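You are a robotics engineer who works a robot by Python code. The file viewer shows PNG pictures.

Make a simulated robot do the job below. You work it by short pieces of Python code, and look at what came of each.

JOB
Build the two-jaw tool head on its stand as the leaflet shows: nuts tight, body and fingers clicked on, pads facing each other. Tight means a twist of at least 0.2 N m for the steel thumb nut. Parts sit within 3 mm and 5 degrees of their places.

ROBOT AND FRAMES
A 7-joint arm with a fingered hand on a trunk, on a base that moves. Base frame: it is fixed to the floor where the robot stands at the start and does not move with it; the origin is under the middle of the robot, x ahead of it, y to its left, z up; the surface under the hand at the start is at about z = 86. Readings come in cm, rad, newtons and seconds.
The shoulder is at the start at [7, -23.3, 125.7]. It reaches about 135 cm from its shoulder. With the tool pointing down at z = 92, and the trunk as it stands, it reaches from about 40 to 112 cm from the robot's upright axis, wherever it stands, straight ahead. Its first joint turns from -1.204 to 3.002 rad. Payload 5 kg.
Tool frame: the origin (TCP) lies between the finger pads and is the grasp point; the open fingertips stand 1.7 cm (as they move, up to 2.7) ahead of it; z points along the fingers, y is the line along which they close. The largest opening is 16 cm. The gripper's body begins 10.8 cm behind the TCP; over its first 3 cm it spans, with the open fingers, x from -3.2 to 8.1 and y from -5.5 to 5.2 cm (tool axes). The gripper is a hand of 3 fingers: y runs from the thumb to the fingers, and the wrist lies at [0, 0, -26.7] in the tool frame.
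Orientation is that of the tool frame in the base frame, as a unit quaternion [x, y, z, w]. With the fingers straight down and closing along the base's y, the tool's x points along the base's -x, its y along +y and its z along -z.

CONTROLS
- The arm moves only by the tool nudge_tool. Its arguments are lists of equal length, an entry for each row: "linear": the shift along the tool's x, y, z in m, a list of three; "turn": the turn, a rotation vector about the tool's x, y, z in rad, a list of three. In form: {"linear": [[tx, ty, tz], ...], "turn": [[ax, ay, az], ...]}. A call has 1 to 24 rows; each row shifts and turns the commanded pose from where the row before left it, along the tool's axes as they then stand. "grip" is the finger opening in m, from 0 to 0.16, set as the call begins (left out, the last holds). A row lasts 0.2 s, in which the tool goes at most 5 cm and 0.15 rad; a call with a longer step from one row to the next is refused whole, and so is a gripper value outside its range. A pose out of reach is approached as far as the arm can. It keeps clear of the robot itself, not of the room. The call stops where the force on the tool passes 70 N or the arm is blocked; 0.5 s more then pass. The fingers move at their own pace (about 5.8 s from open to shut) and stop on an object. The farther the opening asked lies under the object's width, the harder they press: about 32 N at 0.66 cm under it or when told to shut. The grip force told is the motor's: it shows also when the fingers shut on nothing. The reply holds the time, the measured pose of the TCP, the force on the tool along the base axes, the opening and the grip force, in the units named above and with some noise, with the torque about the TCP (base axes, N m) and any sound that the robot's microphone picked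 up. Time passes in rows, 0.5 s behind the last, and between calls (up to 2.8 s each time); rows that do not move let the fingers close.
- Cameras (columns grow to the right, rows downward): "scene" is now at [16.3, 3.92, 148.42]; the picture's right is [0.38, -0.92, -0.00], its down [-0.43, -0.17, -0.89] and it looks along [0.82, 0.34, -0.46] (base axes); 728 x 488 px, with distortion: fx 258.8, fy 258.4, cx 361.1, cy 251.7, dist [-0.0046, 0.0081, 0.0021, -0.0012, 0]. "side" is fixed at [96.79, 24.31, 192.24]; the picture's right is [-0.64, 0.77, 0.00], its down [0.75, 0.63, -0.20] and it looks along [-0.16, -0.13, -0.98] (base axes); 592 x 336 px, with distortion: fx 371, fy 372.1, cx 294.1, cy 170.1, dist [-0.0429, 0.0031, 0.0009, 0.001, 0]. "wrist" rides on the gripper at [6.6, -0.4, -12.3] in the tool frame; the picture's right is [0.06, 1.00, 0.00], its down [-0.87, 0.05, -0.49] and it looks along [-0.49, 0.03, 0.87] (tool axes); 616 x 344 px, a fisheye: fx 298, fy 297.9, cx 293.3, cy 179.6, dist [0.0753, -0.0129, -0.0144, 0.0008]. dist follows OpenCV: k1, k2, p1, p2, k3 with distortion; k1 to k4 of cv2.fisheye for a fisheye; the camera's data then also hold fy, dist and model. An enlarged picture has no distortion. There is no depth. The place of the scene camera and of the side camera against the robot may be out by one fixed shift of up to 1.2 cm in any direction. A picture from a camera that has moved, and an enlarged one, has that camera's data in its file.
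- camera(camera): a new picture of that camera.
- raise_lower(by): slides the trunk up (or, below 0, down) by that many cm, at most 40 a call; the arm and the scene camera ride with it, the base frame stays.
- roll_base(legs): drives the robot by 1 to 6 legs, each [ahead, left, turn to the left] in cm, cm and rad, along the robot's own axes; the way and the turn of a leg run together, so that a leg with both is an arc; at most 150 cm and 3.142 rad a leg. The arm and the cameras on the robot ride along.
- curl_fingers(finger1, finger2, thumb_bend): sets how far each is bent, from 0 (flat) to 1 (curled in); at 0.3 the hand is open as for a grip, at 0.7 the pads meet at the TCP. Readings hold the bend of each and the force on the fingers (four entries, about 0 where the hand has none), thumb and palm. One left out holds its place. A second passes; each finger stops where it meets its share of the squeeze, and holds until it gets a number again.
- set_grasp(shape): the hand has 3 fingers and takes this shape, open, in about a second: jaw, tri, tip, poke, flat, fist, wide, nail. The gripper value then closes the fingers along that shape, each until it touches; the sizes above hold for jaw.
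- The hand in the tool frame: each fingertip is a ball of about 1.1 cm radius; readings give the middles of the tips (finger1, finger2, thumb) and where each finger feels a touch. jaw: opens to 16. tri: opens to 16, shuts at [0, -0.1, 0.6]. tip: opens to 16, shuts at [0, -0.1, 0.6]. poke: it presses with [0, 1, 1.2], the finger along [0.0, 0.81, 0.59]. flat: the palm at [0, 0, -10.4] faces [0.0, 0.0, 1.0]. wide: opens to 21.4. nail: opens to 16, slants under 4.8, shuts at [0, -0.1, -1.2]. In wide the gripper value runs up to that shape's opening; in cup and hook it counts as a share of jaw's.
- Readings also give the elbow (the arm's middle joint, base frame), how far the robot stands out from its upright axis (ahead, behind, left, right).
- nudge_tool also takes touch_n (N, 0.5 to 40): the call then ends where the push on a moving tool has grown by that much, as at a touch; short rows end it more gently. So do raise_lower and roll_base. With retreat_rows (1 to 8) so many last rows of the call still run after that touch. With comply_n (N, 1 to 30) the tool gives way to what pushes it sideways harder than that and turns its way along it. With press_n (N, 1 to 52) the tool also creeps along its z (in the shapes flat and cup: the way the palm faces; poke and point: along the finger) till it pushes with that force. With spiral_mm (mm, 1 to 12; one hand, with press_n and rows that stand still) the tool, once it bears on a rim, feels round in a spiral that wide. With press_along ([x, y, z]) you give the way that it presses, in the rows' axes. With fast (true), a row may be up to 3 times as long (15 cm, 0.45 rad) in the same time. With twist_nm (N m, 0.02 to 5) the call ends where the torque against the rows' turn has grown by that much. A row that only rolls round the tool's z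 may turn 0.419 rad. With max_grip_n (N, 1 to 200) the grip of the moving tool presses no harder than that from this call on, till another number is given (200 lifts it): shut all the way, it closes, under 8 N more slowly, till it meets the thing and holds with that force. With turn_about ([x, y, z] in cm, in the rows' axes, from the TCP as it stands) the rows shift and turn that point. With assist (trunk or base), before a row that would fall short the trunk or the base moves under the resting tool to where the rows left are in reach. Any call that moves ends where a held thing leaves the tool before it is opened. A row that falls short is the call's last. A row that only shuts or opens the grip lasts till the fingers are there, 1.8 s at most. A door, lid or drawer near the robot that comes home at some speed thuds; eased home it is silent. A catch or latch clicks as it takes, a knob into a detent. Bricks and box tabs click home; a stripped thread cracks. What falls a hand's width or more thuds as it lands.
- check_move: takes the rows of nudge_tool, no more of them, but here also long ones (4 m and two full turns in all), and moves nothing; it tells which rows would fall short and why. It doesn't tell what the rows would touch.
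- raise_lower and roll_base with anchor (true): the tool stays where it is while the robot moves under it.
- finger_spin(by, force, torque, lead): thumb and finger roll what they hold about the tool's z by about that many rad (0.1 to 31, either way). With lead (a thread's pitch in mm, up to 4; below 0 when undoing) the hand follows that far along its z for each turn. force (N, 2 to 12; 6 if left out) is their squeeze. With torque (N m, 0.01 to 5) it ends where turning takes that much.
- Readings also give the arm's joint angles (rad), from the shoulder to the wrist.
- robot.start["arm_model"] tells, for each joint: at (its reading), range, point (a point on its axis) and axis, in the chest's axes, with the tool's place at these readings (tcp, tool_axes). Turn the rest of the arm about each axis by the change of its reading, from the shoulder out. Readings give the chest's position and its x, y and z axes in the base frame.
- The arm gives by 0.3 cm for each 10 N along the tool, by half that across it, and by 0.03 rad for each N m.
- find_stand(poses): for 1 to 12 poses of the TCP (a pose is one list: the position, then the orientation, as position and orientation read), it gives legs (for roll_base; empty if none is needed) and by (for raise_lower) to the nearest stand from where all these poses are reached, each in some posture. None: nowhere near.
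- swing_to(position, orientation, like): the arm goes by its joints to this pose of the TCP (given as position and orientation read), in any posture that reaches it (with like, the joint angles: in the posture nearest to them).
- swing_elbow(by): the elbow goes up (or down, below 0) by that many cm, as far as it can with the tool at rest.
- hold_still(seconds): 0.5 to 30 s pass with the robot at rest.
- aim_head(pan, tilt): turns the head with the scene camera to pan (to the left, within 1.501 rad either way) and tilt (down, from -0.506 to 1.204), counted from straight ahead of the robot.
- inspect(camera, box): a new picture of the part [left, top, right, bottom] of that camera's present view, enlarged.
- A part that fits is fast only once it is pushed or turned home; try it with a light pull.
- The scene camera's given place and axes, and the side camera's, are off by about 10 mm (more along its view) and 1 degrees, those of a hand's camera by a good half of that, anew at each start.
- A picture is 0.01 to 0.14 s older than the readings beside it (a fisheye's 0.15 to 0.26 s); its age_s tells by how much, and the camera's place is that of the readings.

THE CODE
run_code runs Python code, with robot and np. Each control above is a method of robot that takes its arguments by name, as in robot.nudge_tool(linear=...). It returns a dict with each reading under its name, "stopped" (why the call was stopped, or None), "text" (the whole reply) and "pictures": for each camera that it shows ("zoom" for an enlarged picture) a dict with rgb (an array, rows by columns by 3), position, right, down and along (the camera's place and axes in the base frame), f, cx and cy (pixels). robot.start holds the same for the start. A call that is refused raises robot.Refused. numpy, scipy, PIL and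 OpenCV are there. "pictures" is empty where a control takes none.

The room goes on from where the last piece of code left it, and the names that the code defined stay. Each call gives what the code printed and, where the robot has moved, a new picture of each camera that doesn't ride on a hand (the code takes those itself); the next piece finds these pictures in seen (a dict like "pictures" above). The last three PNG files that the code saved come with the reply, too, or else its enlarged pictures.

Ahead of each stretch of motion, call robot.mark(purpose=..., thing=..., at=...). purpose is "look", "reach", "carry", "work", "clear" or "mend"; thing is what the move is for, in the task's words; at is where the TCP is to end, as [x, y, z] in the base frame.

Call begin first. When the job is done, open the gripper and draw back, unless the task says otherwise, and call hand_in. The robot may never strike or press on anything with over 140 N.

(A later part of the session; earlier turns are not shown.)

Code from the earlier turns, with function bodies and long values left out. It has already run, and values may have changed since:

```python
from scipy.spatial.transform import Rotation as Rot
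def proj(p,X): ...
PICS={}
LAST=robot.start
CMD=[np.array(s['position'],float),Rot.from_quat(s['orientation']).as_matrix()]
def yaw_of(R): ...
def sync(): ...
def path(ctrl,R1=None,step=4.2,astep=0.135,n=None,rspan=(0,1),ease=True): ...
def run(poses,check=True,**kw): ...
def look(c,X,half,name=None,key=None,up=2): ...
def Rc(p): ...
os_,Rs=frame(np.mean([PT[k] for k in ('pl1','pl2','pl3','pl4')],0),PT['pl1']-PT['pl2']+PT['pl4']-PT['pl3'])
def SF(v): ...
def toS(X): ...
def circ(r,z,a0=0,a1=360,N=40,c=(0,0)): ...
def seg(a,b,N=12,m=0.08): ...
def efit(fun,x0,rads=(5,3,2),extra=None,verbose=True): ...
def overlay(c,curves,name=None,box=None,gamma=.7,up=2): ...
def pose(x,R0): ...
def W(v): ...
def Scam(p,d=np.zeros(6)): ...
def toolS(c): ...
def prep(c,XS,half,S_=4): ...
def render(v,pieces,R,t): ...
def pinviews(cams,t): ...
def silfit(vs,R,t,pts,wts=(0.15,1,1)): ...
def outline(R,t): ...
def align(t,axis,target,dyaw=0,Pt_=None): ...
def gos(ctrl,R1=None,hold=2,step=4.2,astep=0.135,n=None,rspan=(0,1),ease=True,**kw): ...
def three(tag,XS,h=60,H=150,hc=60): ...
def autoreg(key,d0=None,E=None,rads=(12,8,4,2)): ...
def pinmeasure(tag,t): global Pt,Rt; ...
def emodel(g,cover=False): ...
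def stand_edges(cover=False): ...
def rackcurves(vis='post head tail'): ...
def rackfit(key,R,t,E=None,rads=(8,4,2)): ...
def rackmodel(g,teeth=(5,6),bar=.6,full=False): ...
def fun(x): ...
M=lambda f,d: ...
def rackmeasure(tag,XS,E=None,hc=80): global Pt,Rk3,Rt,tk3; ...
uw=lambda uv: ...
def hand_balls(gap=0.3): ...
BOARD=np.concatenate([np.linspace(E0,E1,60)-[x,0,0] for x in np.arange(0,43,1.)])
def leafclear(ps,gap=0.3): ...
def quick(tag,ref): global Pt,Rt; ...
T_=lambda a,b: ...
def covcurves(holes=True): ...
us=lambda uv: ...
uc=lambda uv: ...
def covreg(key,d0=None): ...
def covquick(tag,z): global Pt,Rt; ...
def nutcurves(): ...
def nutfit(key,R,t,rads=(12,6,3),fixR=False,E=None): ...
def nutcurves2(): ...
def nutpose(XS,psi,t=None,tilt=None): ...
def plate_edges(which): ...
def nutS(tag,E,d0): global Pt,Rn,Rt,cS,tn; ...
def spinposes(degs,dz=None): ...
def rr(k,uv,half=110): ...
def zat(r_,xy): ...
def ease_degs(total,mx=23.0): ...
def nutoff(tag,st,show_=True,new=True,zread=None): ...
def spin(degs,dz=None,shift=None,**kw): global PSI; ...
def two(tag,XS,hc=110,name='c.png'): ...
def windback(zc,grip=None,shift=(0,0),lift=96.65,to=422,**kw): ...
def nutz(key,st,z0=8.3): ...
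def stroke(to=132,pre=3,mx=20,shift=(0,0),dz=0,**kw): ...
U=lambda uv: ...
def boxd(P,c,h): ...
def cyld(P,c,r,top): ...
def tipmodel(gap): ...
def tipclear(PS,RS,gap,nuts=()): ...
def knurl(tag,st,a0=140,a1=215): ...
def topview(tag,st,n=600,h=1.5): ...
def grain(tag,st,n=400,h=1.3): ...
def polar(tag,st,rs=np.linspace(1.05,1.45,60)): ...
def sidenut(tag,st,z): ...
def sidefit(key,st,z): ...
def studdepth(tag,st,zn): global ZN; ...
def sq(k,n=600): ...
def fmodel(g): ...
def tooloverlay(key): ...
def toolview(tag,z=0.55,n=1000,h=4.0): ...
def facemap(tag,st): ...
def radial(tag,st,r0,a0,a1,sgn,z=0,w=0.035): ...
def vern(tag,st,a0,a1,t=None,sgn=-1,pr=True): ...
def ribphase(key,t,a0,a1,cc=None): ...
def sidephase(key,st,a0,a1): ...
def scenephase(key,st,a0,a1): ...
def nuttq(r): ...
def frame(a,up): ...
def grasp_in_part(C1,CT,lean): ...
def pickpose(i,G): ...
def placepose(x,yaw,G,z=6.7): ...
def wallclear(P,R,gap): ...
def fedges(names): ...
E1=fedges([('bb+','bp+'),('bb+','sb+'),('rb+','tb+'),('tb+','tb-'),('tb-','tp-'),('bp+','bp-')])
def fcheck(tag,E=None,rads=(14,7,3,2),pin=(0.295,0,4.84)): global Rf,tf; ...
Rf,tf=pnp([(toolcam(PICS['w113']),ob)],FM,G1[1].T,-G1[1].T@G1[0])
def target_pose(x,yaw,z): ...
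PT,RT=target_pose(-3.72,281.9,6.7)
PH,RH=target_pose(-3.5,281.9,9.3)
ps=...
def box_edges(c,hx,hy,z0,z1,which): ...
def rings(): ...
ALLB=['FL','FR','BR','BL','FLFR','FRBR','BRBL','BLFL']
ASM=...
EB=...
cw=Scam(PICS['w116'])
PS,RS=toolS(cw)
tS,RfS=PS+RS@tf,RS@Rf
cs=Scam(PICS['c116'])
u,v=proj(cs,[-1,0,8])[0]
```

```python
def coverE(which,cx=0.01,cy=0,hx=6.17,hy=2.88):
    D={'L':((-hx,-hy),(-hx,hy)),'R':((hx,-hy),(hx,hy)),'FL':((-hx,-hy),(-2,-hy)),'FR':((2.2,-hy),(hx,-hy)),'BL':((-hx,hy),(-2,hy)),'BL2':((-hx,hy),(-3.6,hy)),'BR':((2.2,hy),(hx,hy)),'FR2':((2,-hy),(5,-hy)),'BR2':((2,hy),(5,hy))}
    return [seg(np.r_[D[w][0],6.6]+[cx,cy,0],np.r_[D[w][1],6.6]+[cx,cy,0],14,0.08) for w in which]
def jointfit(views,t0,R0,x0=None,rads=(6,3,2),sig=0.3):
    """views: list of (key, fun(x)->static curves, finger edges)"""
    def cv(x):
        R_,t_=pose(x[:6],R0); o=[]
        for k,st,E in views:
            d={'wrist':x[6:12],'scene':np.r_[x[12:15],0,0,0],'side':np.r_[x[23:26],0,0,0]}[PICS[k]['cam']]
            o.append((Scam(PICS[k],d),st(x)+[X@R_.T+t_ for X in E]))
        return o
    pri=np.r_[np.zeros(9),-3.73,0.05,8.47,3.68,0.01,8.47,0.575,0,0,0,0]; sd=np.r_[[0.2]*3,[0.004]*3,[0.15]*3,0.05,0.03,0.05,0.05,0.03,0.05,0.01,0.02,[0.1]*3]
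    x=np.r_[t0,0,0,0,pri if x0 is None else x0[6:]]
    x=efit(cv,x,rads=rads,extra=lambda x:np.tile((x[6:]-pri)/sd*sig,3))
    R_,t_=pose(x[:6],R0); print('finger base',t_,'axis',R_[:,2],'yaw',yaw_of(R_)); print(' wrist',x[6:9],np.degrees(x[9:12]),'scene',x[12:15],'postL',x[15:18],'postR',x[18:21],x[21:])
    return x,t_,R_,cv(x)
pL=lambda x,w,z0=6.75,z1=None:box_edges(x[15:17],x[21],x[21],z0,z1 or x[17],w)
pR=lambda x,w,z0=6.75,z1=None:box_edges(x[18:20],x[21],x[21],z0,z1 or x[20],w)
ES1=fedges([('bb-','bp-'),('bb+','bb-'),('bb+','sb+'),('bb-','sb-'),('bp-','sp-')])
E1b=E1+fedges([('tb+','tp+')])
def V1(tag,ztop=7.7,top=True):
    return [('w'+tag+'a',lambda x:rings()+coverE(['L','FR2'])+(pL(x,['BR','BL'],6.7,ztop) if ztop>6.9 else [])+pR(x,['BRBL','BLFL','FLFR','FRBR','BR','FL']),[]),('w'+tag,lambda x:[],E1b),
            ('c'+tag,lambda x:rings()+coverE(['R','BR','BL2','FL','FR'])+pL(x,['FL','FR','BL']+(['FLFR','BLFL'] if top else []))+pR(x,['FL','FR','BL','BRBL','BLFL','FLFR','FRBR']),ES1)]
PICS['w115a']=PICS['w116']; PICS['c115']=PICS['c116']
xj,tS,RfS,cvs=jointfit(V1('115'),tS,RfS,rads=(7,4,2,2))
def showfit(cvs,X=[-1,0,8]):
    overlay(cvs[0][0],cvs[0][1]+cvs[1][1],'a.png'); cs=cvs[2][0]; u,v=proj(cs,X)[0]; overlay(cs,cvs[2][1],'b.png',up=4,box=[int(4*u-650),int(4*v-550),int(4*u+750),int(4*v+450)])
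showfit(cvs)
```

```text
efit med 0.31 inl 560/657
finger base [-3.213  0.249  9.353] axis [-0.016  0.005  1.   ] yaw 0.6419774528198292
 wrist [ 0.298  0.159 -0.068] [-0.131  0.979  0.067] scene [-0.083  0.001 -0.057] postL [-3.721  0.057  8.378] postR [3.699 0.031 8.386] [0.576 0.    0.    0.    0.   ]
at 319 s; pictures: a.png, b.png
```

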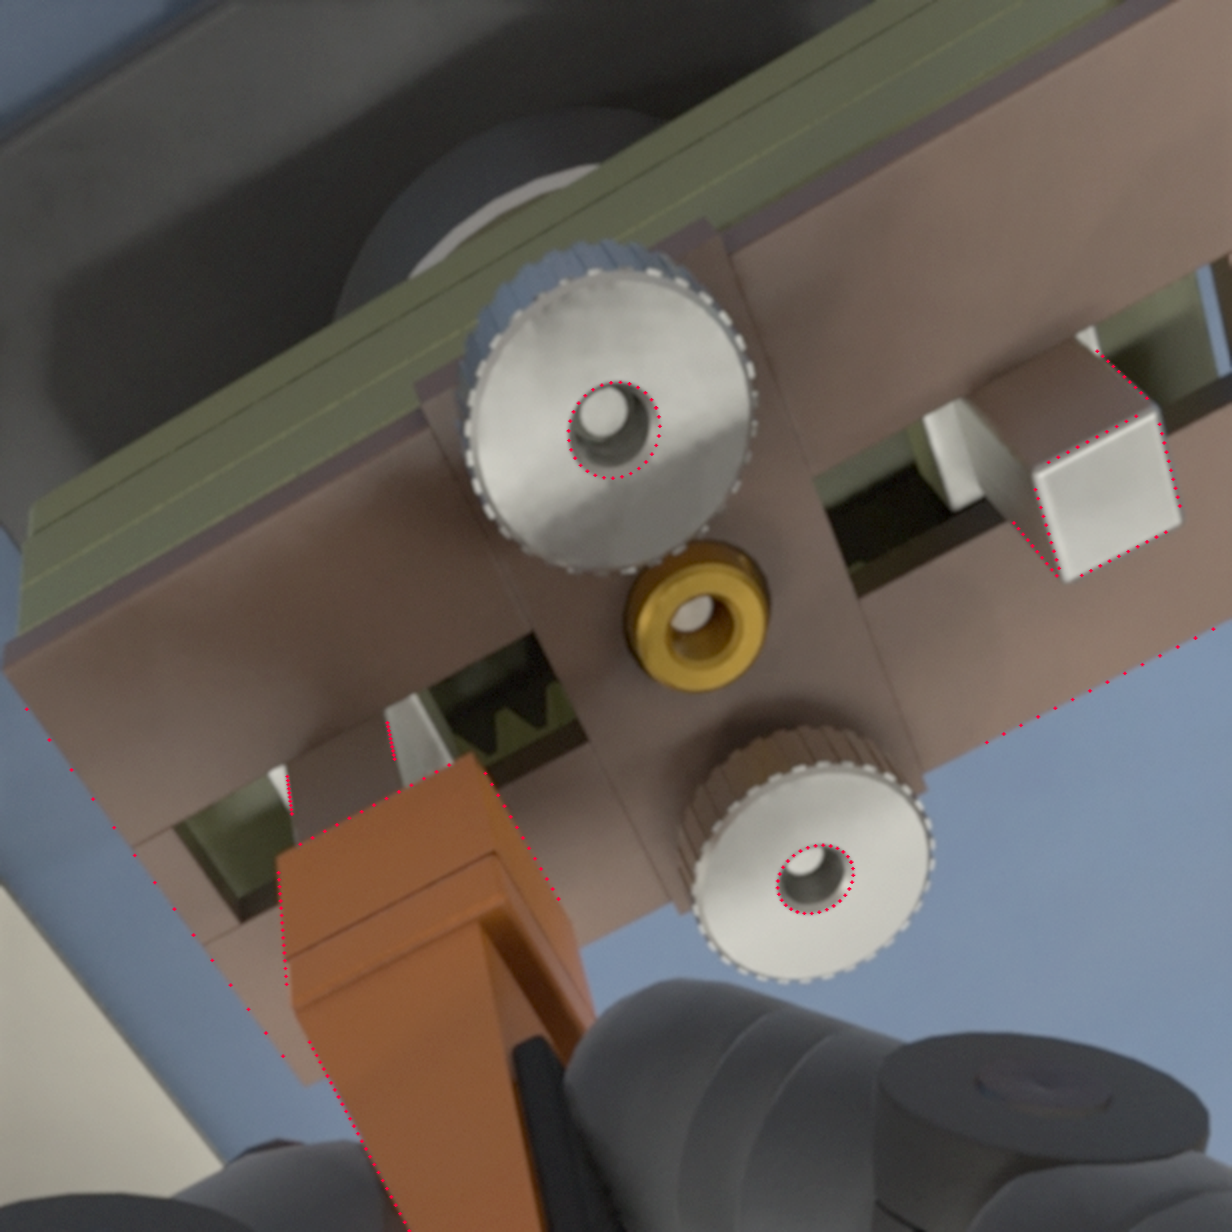

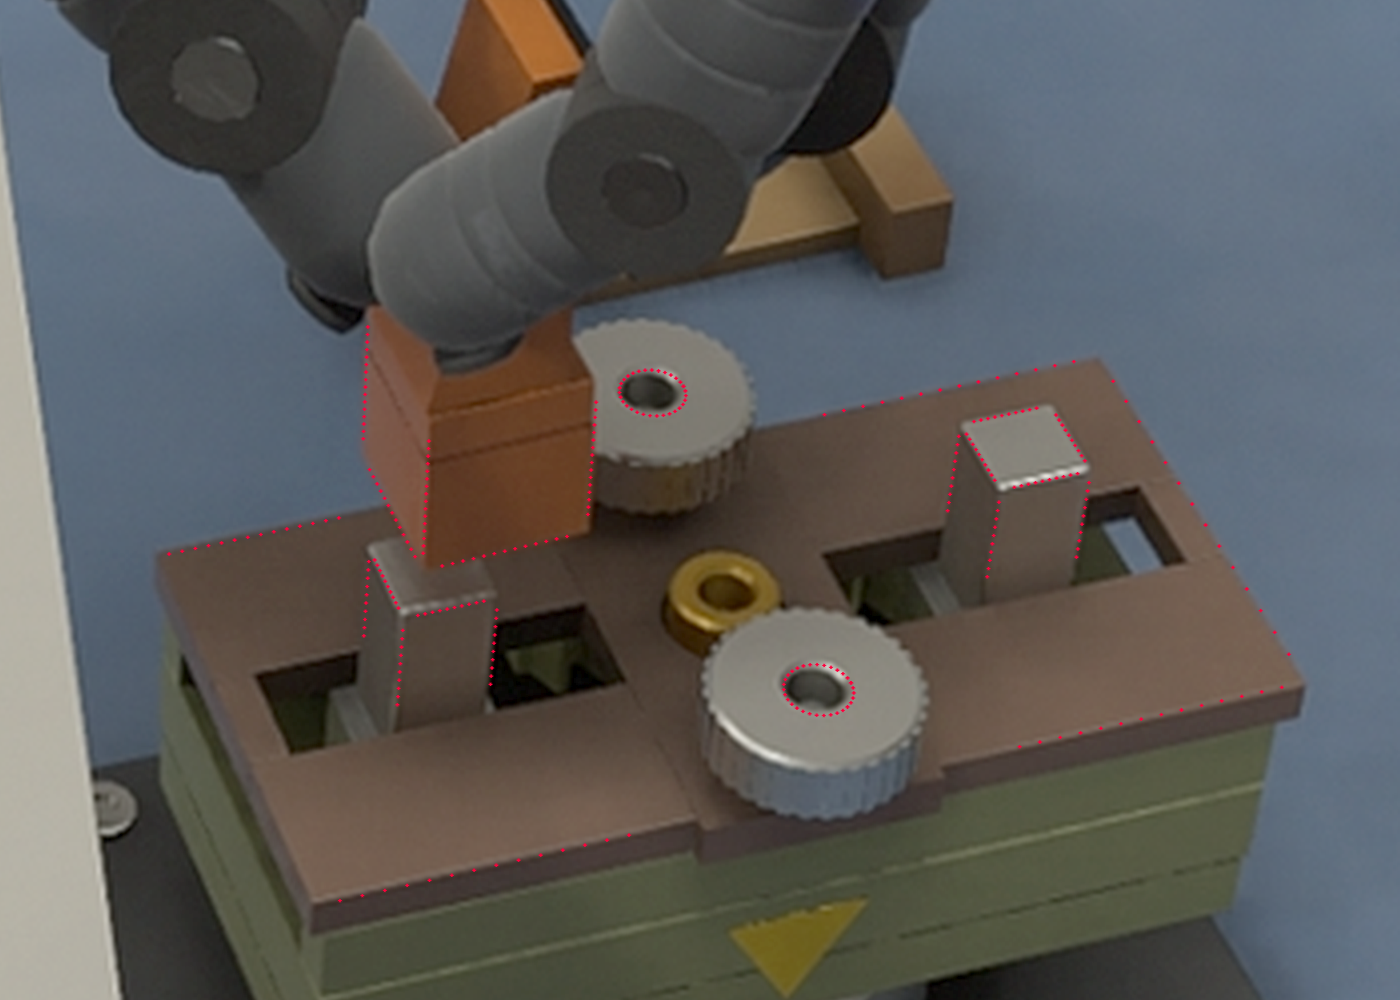

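```python
def jointfit(views,t0,R0,x0=None,rads=(6,3,2),sig=0.3):
    def cv(x):
        R_,t_=pose(x[:6],R0); o=[]
        for k,st,E in views:
            kind=PICS[k]['cam']
            if kind=='wrist': c=Scam(PICS[k],x[6:12])
            else:
                q=x[12:15].tolist()+[x[22]] if kind=='scene' else x[23:27]
                c0=Scam(PICS[k]); c=Scam(PICS[k],np.r_[Rc(c0)@q[:3],np.array(c0['along'])*q[3]])
            o.append((c,st(x)+[X@R_.T+t_ for X in E]))
        return o
    pri=np.r_[np.zeros(9),-3.73,0.05,8.42,3.69,0.02,8.42,0.575,0,0,0,0,0,0.01,0,6.17,2.88]
    sd=np.r_[[0.2]*3,[0.004]*3,0.15,0.15,0.7,0.05,0.03,0.05,0.05,0.03,0.05,0.01,0.005,0.1,0.1,0.7,0.005,0.05,0.05,0.05,0.05]
    x=np.r_[t0,0,0,0,pri if x0 is None else x0[6:]]
    x=efit(cv,x,rads=rads,extra=lambda x:np.tile((x[6:]-pri)/sd*sig*0.5,12))
    R_,t_=pose(x[:6],R0); print('finger base',t_,'axis',R_[:,2],'yaw %.2f'%yaw_of(R_)); print(' wrist',x[6:9],np.degrees(x[9:12]),'scene',x[12:15],'postL',x[15:18],'postR',x[18:21],x[21:])
    return x,t_,R_,cv(x)
cE=lambda x,w:coverE(w,*x[27:31])
def V1(tag,ztop=7.7,top=True,zs=None):
    return [('w'+tag+'a',lambda x:rings()+cE(x,['L','FR2'])+(pL(x,['BR','BL'],6.7,ztop) if ztop>6.9 else [])+pR(x,['BLFL','FLFR','FRBR','BR','FL']),[]),('w'+tag,lambda x:[],E1b),
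            ('c'+tag,lambda x:cE(x,['R','BR','BL2','FL','FR'])+pL(x,['FL','FR','BL'],6.75,zs)+pL(x,['FLFR','BLFL'] if top else [])+pR(x,['FL','FR','BL','BRBL','BLFL','FLFR','FRBR']),ES1)]
xj,tS,RfS,cvs=jointfit(V1('115'),tS,RfS,rads=(7,4,2,2)); showfit(cvs)
```

```text
efit med 0.10 inl 792/823
finger base [-3.219  0.257  9.363] axis [-0.023 -0.001  1.   ] yaw 0.71
 wrist [0.157 0.045 0.01 ] [0.274 0.54  0.11 ] scene [-0.129  0.083 -0.035] postL [-3.717  0.058  8.388] postR [3.7   0.053 8.425] [ 0.58  -0.005 -0.     0.    -0.     0.     0.043  0.034  6.176  2.897]
at 319 s; pictures: a.png, b.png
```

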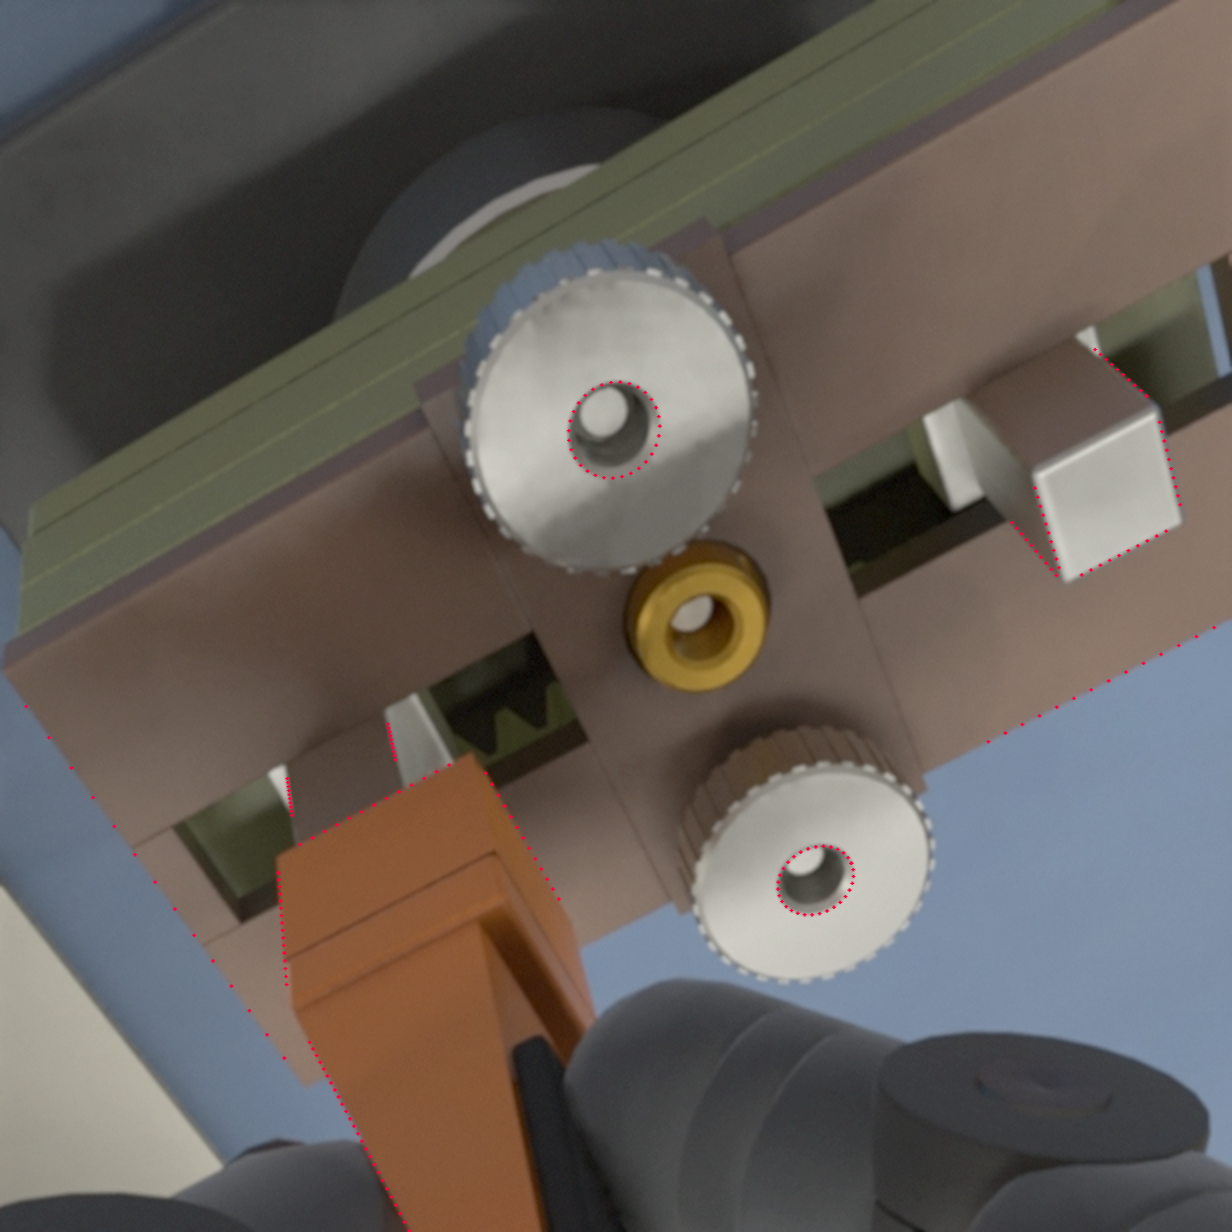

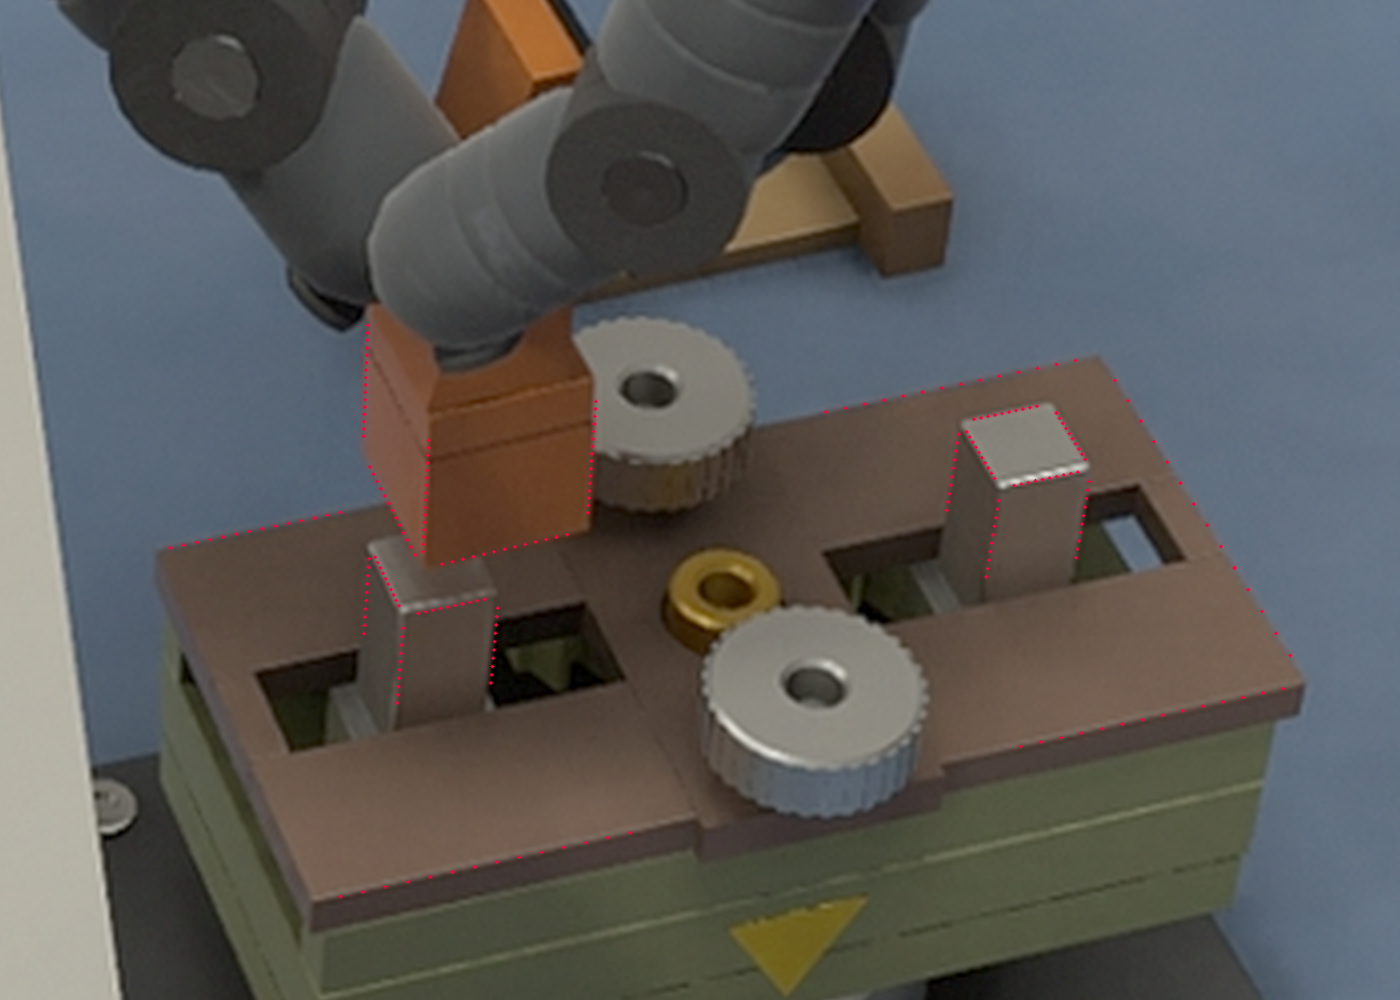

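```python
def stepfit(tag,P,Rn,V,n=3,hold=2,XS=[-1.5,0,7.5],**kw):
    global xj,tS,RfS,cvs
    P0,R0=np.array(LAST['position']),Rot.from_quat(LAST['orientation']).as_matrix(); C0=CMD[1].copy()
    r=gos([P],Rn,n=n,hold=hold,**kw)
    D=Rs.T@CMD[1]@C0.T@Rs; tS=toS(LAST['position'])+D@(tS-toS(P0)); RfS=D@RfS
    return refit(tag,V,XS)
def refit(tag,V,XS=[-1.5,0,7.5],rads=(9,5,3,2),new=True):
    global xj,tS,RfS,cvs
    if new:
        look('wrist',W(XS),80,None,'w%sa'%tag); look('wrist',W(tS+[0,0,3.5]),90,None,'w'+tag); look('scene',W([-1,0,8]),60,None,'c'+tag); look('side',W([0,0,8]),49,None,'s'+tag)
    xj,tS,RfS,cvs=jointfit(V,tS,RfS,xj,rads=rads); showfit(cvs)
P,Rn=align(tS,RfS[:,2],[-3.73,0.04,8.65],dyaw=-0.7,Pt_=tS-(Rs.T@CMD[1])@tf)
stepfit('117',P,Rn,V1('117',ztop=7.2,top=False,zs=8.1))
```

```text
time: 320.5 | wrist_force: [-0.7, 0.0, -0.2] | mean force: [-0.1, -0.32, -0.39] | torque: [0.01, 0.01, -0.03] | finger_gap: 0.39 | gripper_force: 16.5 | finger forces: [11.0, 0.1, 0.0, 0.0, 11.5, 0.0] | fingertips: [[1.51, 1.5, 0.68], [-1.53, 0.07, 0.14], [0.13, -1.34, 0.43]] | touch: [[1.08, 0.75, 0.55], -, [0.41, -0.61, 0.61]] | joint angles: [2.32, 0.789, -2.363, 2.112, -1.227, 0.588, -1.302] | joints allow a turn about the tool's z of: [4.189, -1.571]
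  pos [ 71.68  -6.35 100.92] yaw 339.24 zax [-0.273 -0.067 -0.96 ] | pos-cmd [ 0.073 -0.165  0.149] rot-cmd(deg) [-0.106  0.38   0.104]
   efit med 0.12 inl 764/803
finger base [-3.593 -0.011  8.583] axis [-0.008  0.014  1.   ] yaw 359.82
 wrist [ 0.04   0.134 -0.239] [-0.197 -0.02   0.197] scene [-0.041  0.151  0.357] postL [-3.691  0.039  8.42 ] postR [3.697 0.021 8.394] [ 0.579 -0.005 -0.    -0.     0.     0.     0.062 -0.017  6.129  2.883]
at 321 s; pictures: scene, side, a.png, b.png
```

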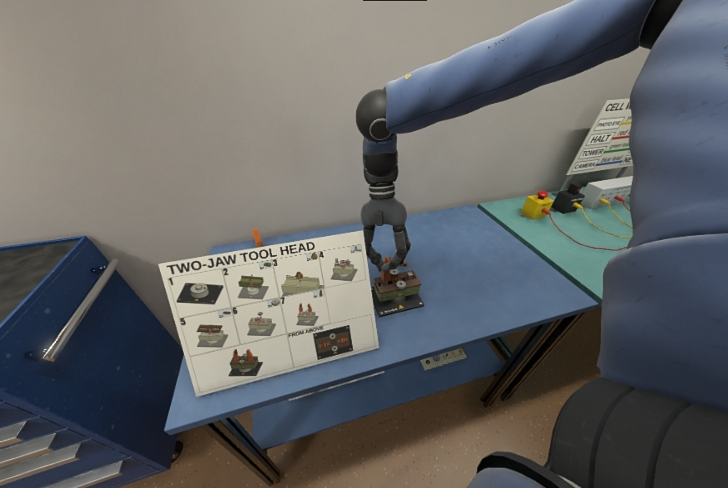

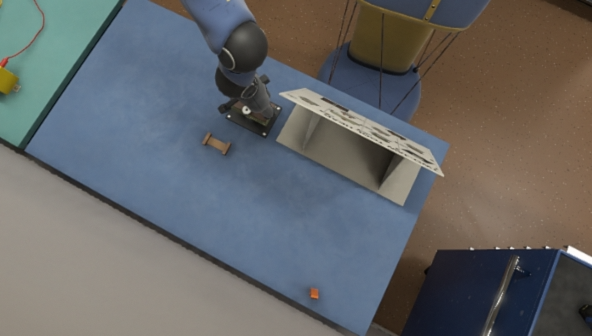

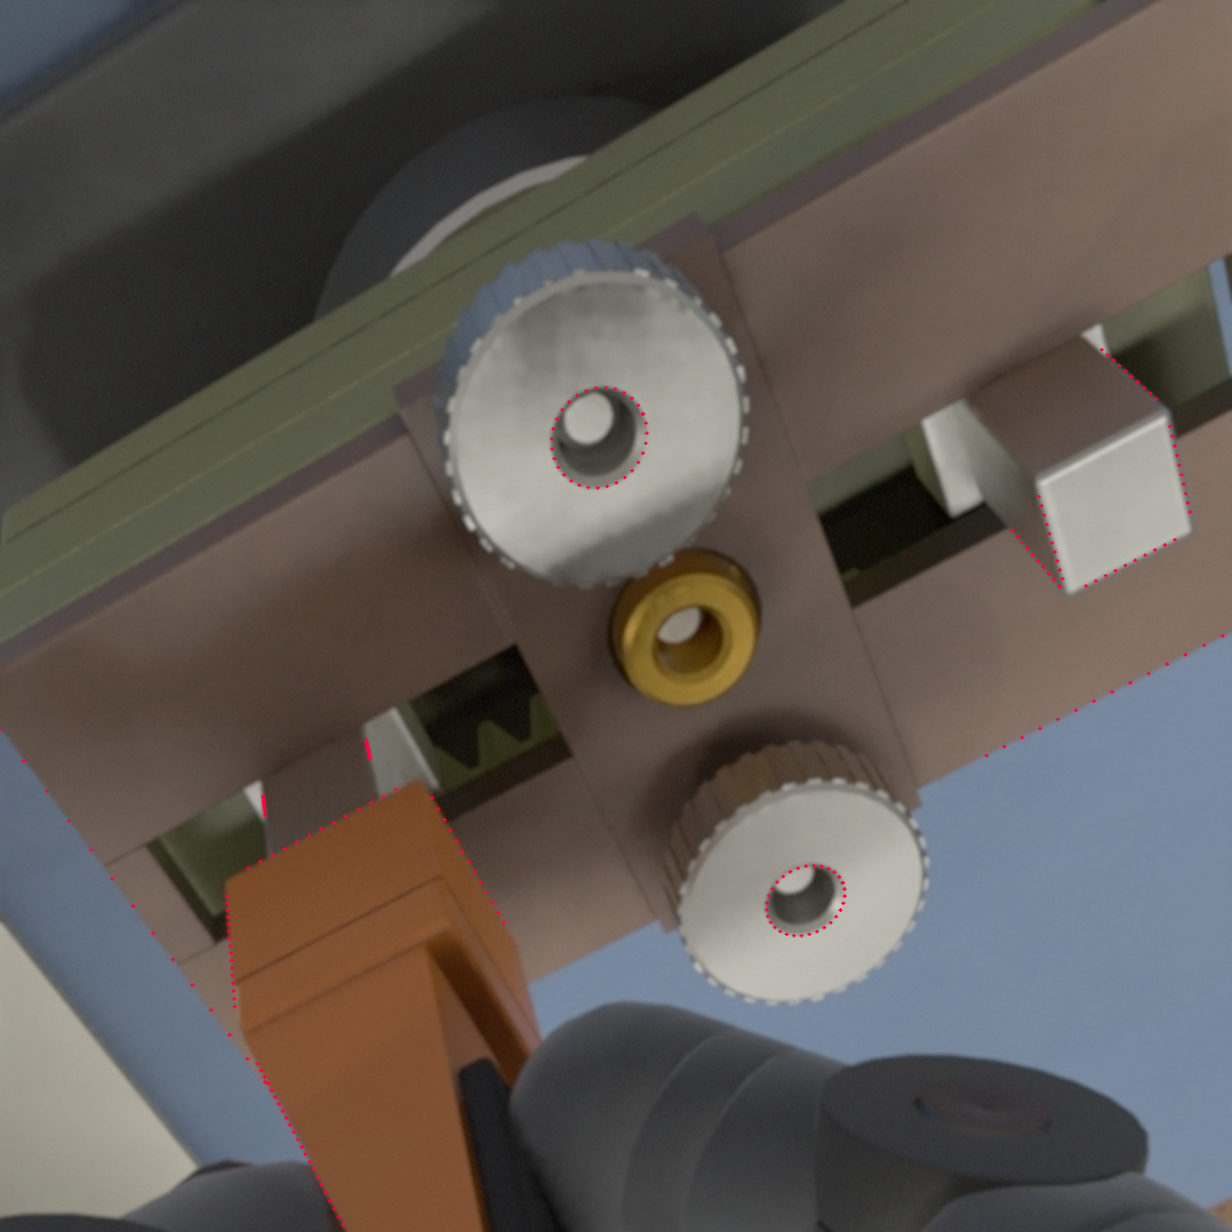

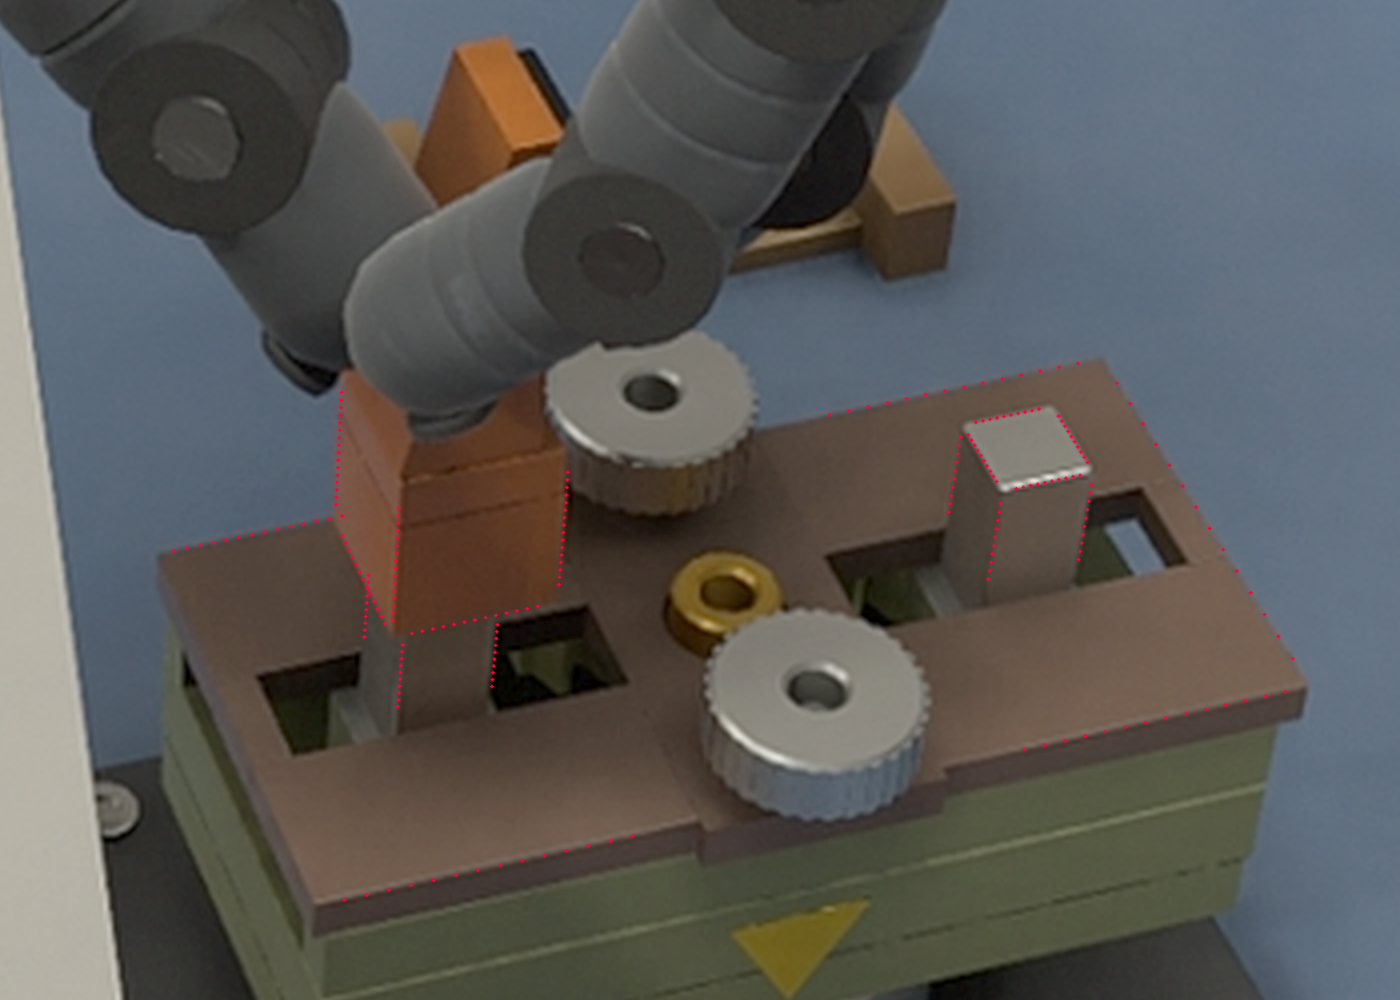

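```python
z0=CMD[0][2]; zr0=LAST['position'][2]; P=CMD[0].copy(); pr0=np.array(LAST['position'])
ds=[(-0.09,0.03,0),(-0.11,0.04,-0.04),(-0.115,0.04,-0.12),(-0.12,0.035,-0.22),(-0.125,0.03,-0.34),(-0.13,0.025,-0.48),(-0.135,0.02,-0.64),(-0.14,0.015,-0.8)]
r=run([(P+SF(d),CMD[1]) for d in ds],touch_n=2.5)
if r['stopped']: CMD[0][2]=z0+(LAST['position'][2]-zr0)
tS=tS+Rs.T@(np.array(LAST['position'])-pr0); print(tS)
refit('118',V1('118',ztop=7.0,top=False,zs=7.2))
```

```text
time: 322.4 | wrist_force: [0.2, -0.2, -0.3] | torque: [-0.02, 0.0, -0.02] | finger_gap: 0.34 | gripper_force: 16.0 | finger forces: [11.7, 0.0, 0.1, 0.1, 12.1, 0.0] | fingertips: [[1.53, 1.41, 0.63], [-1.53, 0.07, 0.14], [0.13, -1.34, 0.43]] | touch: [[1.11, 0.69, 0.72], -, [0.38, -0.67, 0.59]] | joint angles: [2.306, 0.787, -2.363, 2.114, -1.218, 0.569, -1.293] | joints allow a turn about the tool's z of: [4.189, -1.571]
  pos [71.78 -6.06 99.92] yaw 339.31 zax [-0.265 -0.069 -0.962] | pos-cmd [ 0.188 -0.015 -0.051] rot-cmd(deg) [-0.178 -0.082  0.148]
[-3.856  0.147  7.583]
   efit med 0.11 inl 755/803
finger base [-3.738  0.038  7.87 ] axis [-0.033  0.012  0.999] yaw 0.64
 wrist [0.007 0.257 0.073] [-0.27   0.214 -0.021] scene [-0.077  0.115  0.27 ] postL [-3.695  0.059  8.42 ] postR [3.693 0.035 8.417] [ 0.578 -0.005  0.     0.     0.    -0.     0.056  0.007  6.139  2.886]
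at 322 s; pictures: scene, side, a.png, b.png
```

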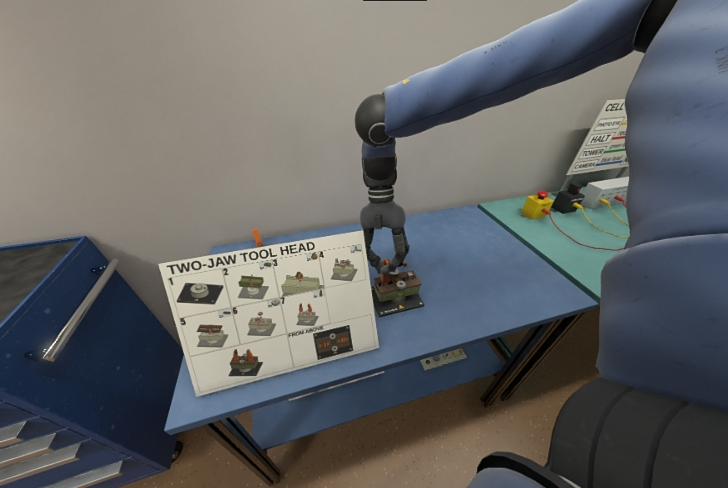

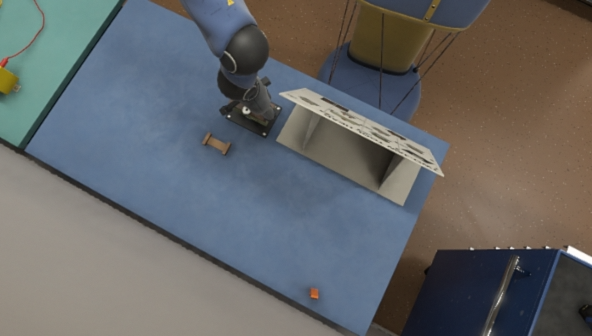

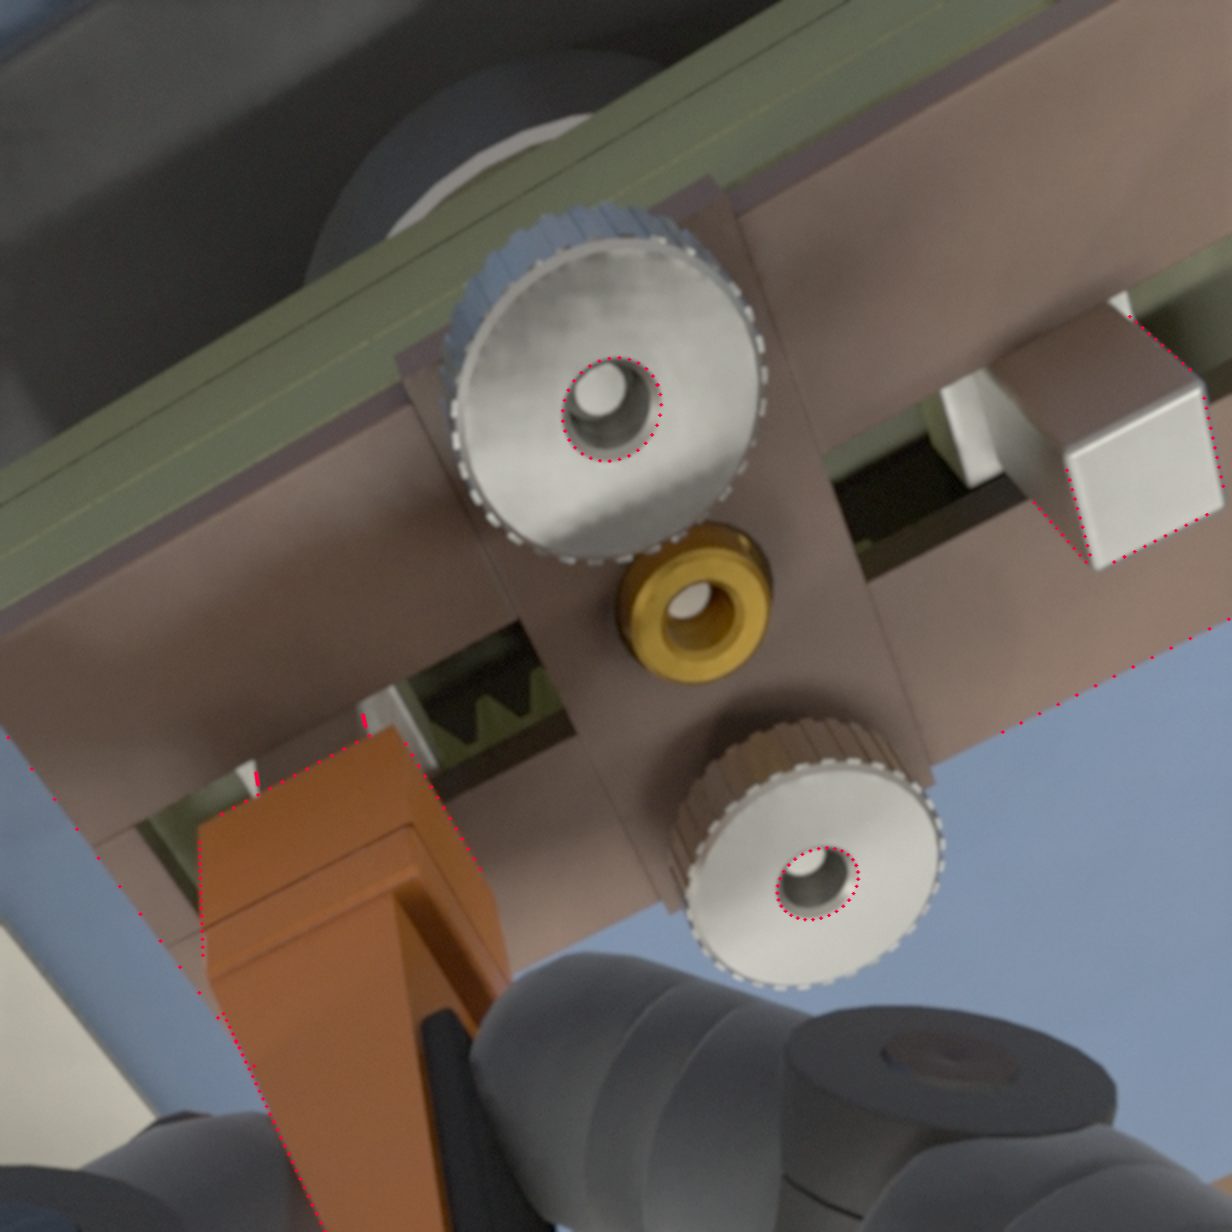

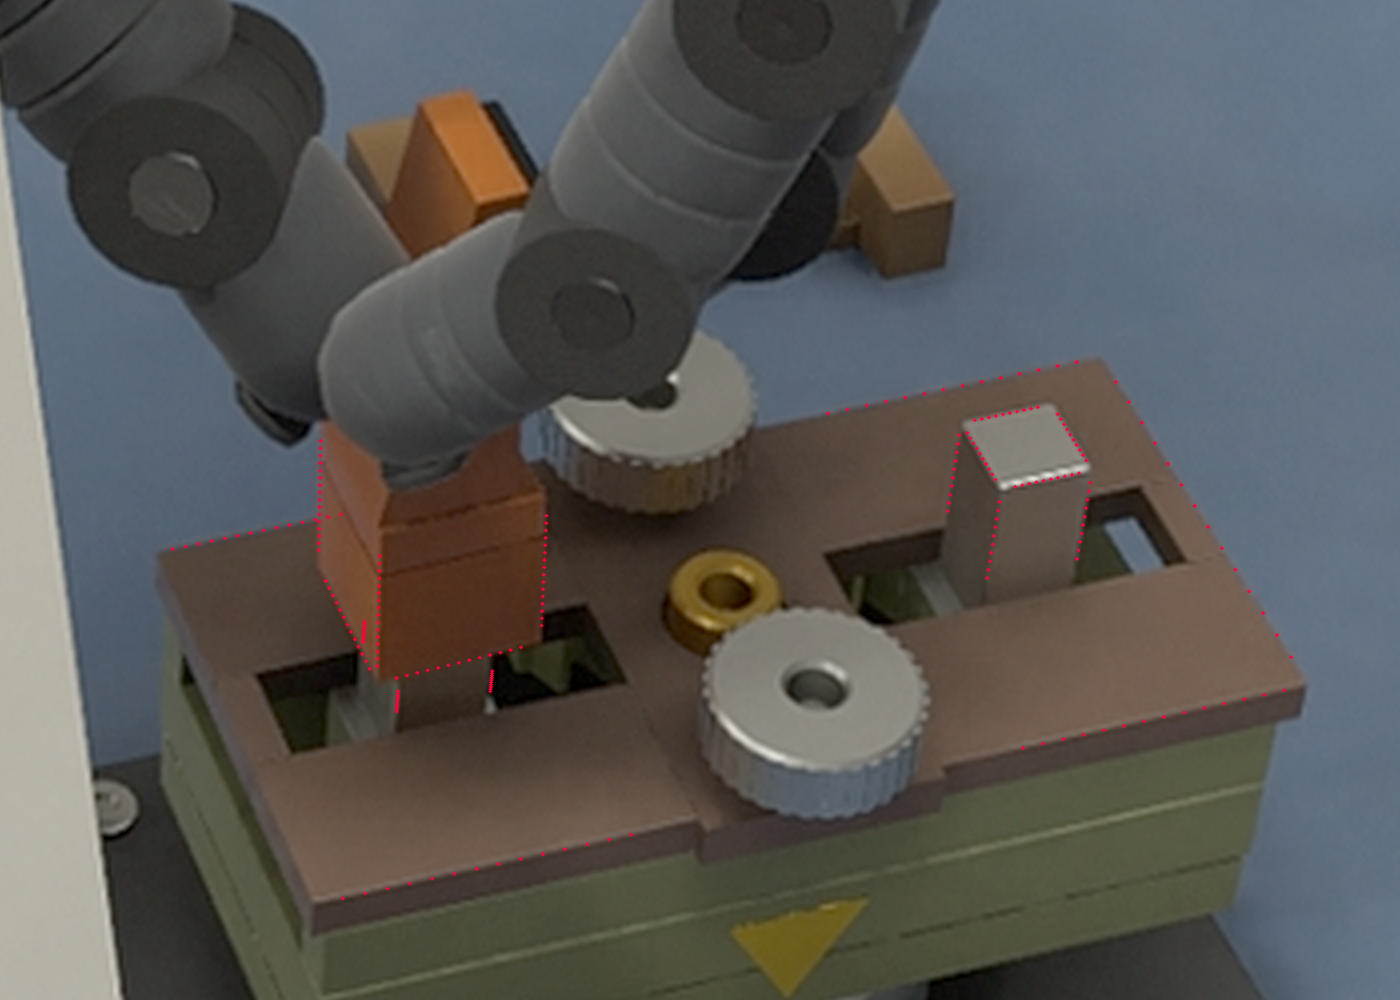

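```python
robot.mark(purpose='work',thing='first orange finger',at=(np.array(LAST['position'])+SF([0.15,-0.03,-1.2])).tolist())
def push(ds,**kw):
    global tS
    z0=CMD[0][2]; pr0=np.array(LAST['position']); P=CMD[0].copy()
    r=run([(P+SF(d),CMD[1]) for d in ds],**kw)
    if r['stopped']: CMD[0][2]=z0+(LAST['position'][2]-pr0[2])
    tS=tS+Rs.T@(np.array(LAST['position'])-pr0)*[0,0,1]; print('force S',Rs.T@np.array(r.get('mean force') or r['wrist_force']),'base est',tS); return r
r=push([(0.06,-0.01,-0.15),(0.11,-0.02,-0.35),(0.14,-0.03,-0.55),(0.15,-0.04,-0.72),(0.15,-0.04,-0.88),(0.15,-0.04,-1.02),(0.15,-0.04,-1.16),(0.15,-0.04,-1.3)],touch_n=5)
def V1b(tag):
    return [('w'+tag+'a',lambda x:rings()+cE(x,['FR2'])+pR(x,['BLFL','FLFR','FRBR','BR','FL']),[]),('w'+tag,lambda x:[c_[:10] for c_ in cE(x,['L'])][:0],E1b),
            ('c'+tag,lambda x:cE(x,['R','BR','FL','FR'])+[cE(x,['BL2'])[0][:9]]+pR(x,['FL','FR','BL','BRBL','BLFL','FLFR','FRBR']),ES1)]
tS[2]=max(tS[2],6.75)
refit('119',V1b('119'),XS=[-0.8,0,7.5])
```

```text
time: 324.8 | wrist_force: [-1.0, 0.3, -0.5] | torque: [0.03, 0.01, -0.02] | finger_gap: 0.34 | gripper_force: 16.2 | finger forces: [12.1, 0.0, 0.0, 0.0, 12.7, 0.0] | fingertips: [[1.53, 1.41, 0.63], [-1.53, 0.07, 0.14], [0.13, -1.34, 0.43]] | touch: [[1.09, 0.72, 0.61], -, [0.39, -0.61, 0.66]] | joint angles: [2.288, 0.791, -2.365, 2.114, -1.211, 0.552, -1.295] | joints allow a turn about the tool's z of: [4.189, -1.571] | heard: snap | stopped in row 8: the force on the tool changed by as much as was asked; the commanded pose now lies on the row's line, as far along as the tool got
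  pos [71.79 -6.3  99.05] yaw 339.31 zax [-0.267 -0.066 -0.961] | pos-cmd [ 0.206 -0.1    0.379] rot-cmd(deg) [-0.046  0.01   0.127]
force S [-0.5   -0.916 -0.5  ] base est [-3.738  0.038  7.   ]
   efit med 0.09 inl 680/734
finger base [-3.696  0.107  6.744] axis [-0.003  0.02   1.   ] yaw 0.37
 wrist [ 0.1    0.092 -0.323] [-0.355  0.057  0.006] scene [-0.063  0.148  0.306] postL [-3.73  0.05  8.42] postR [3.689 0.028 8.397] [ 0.577 -0.005 -0.    -0.    -0.    -0.     0.013 -0.014  6.173  2.884]
at 325 s; pictures: scene, side, a.png, b.png
```

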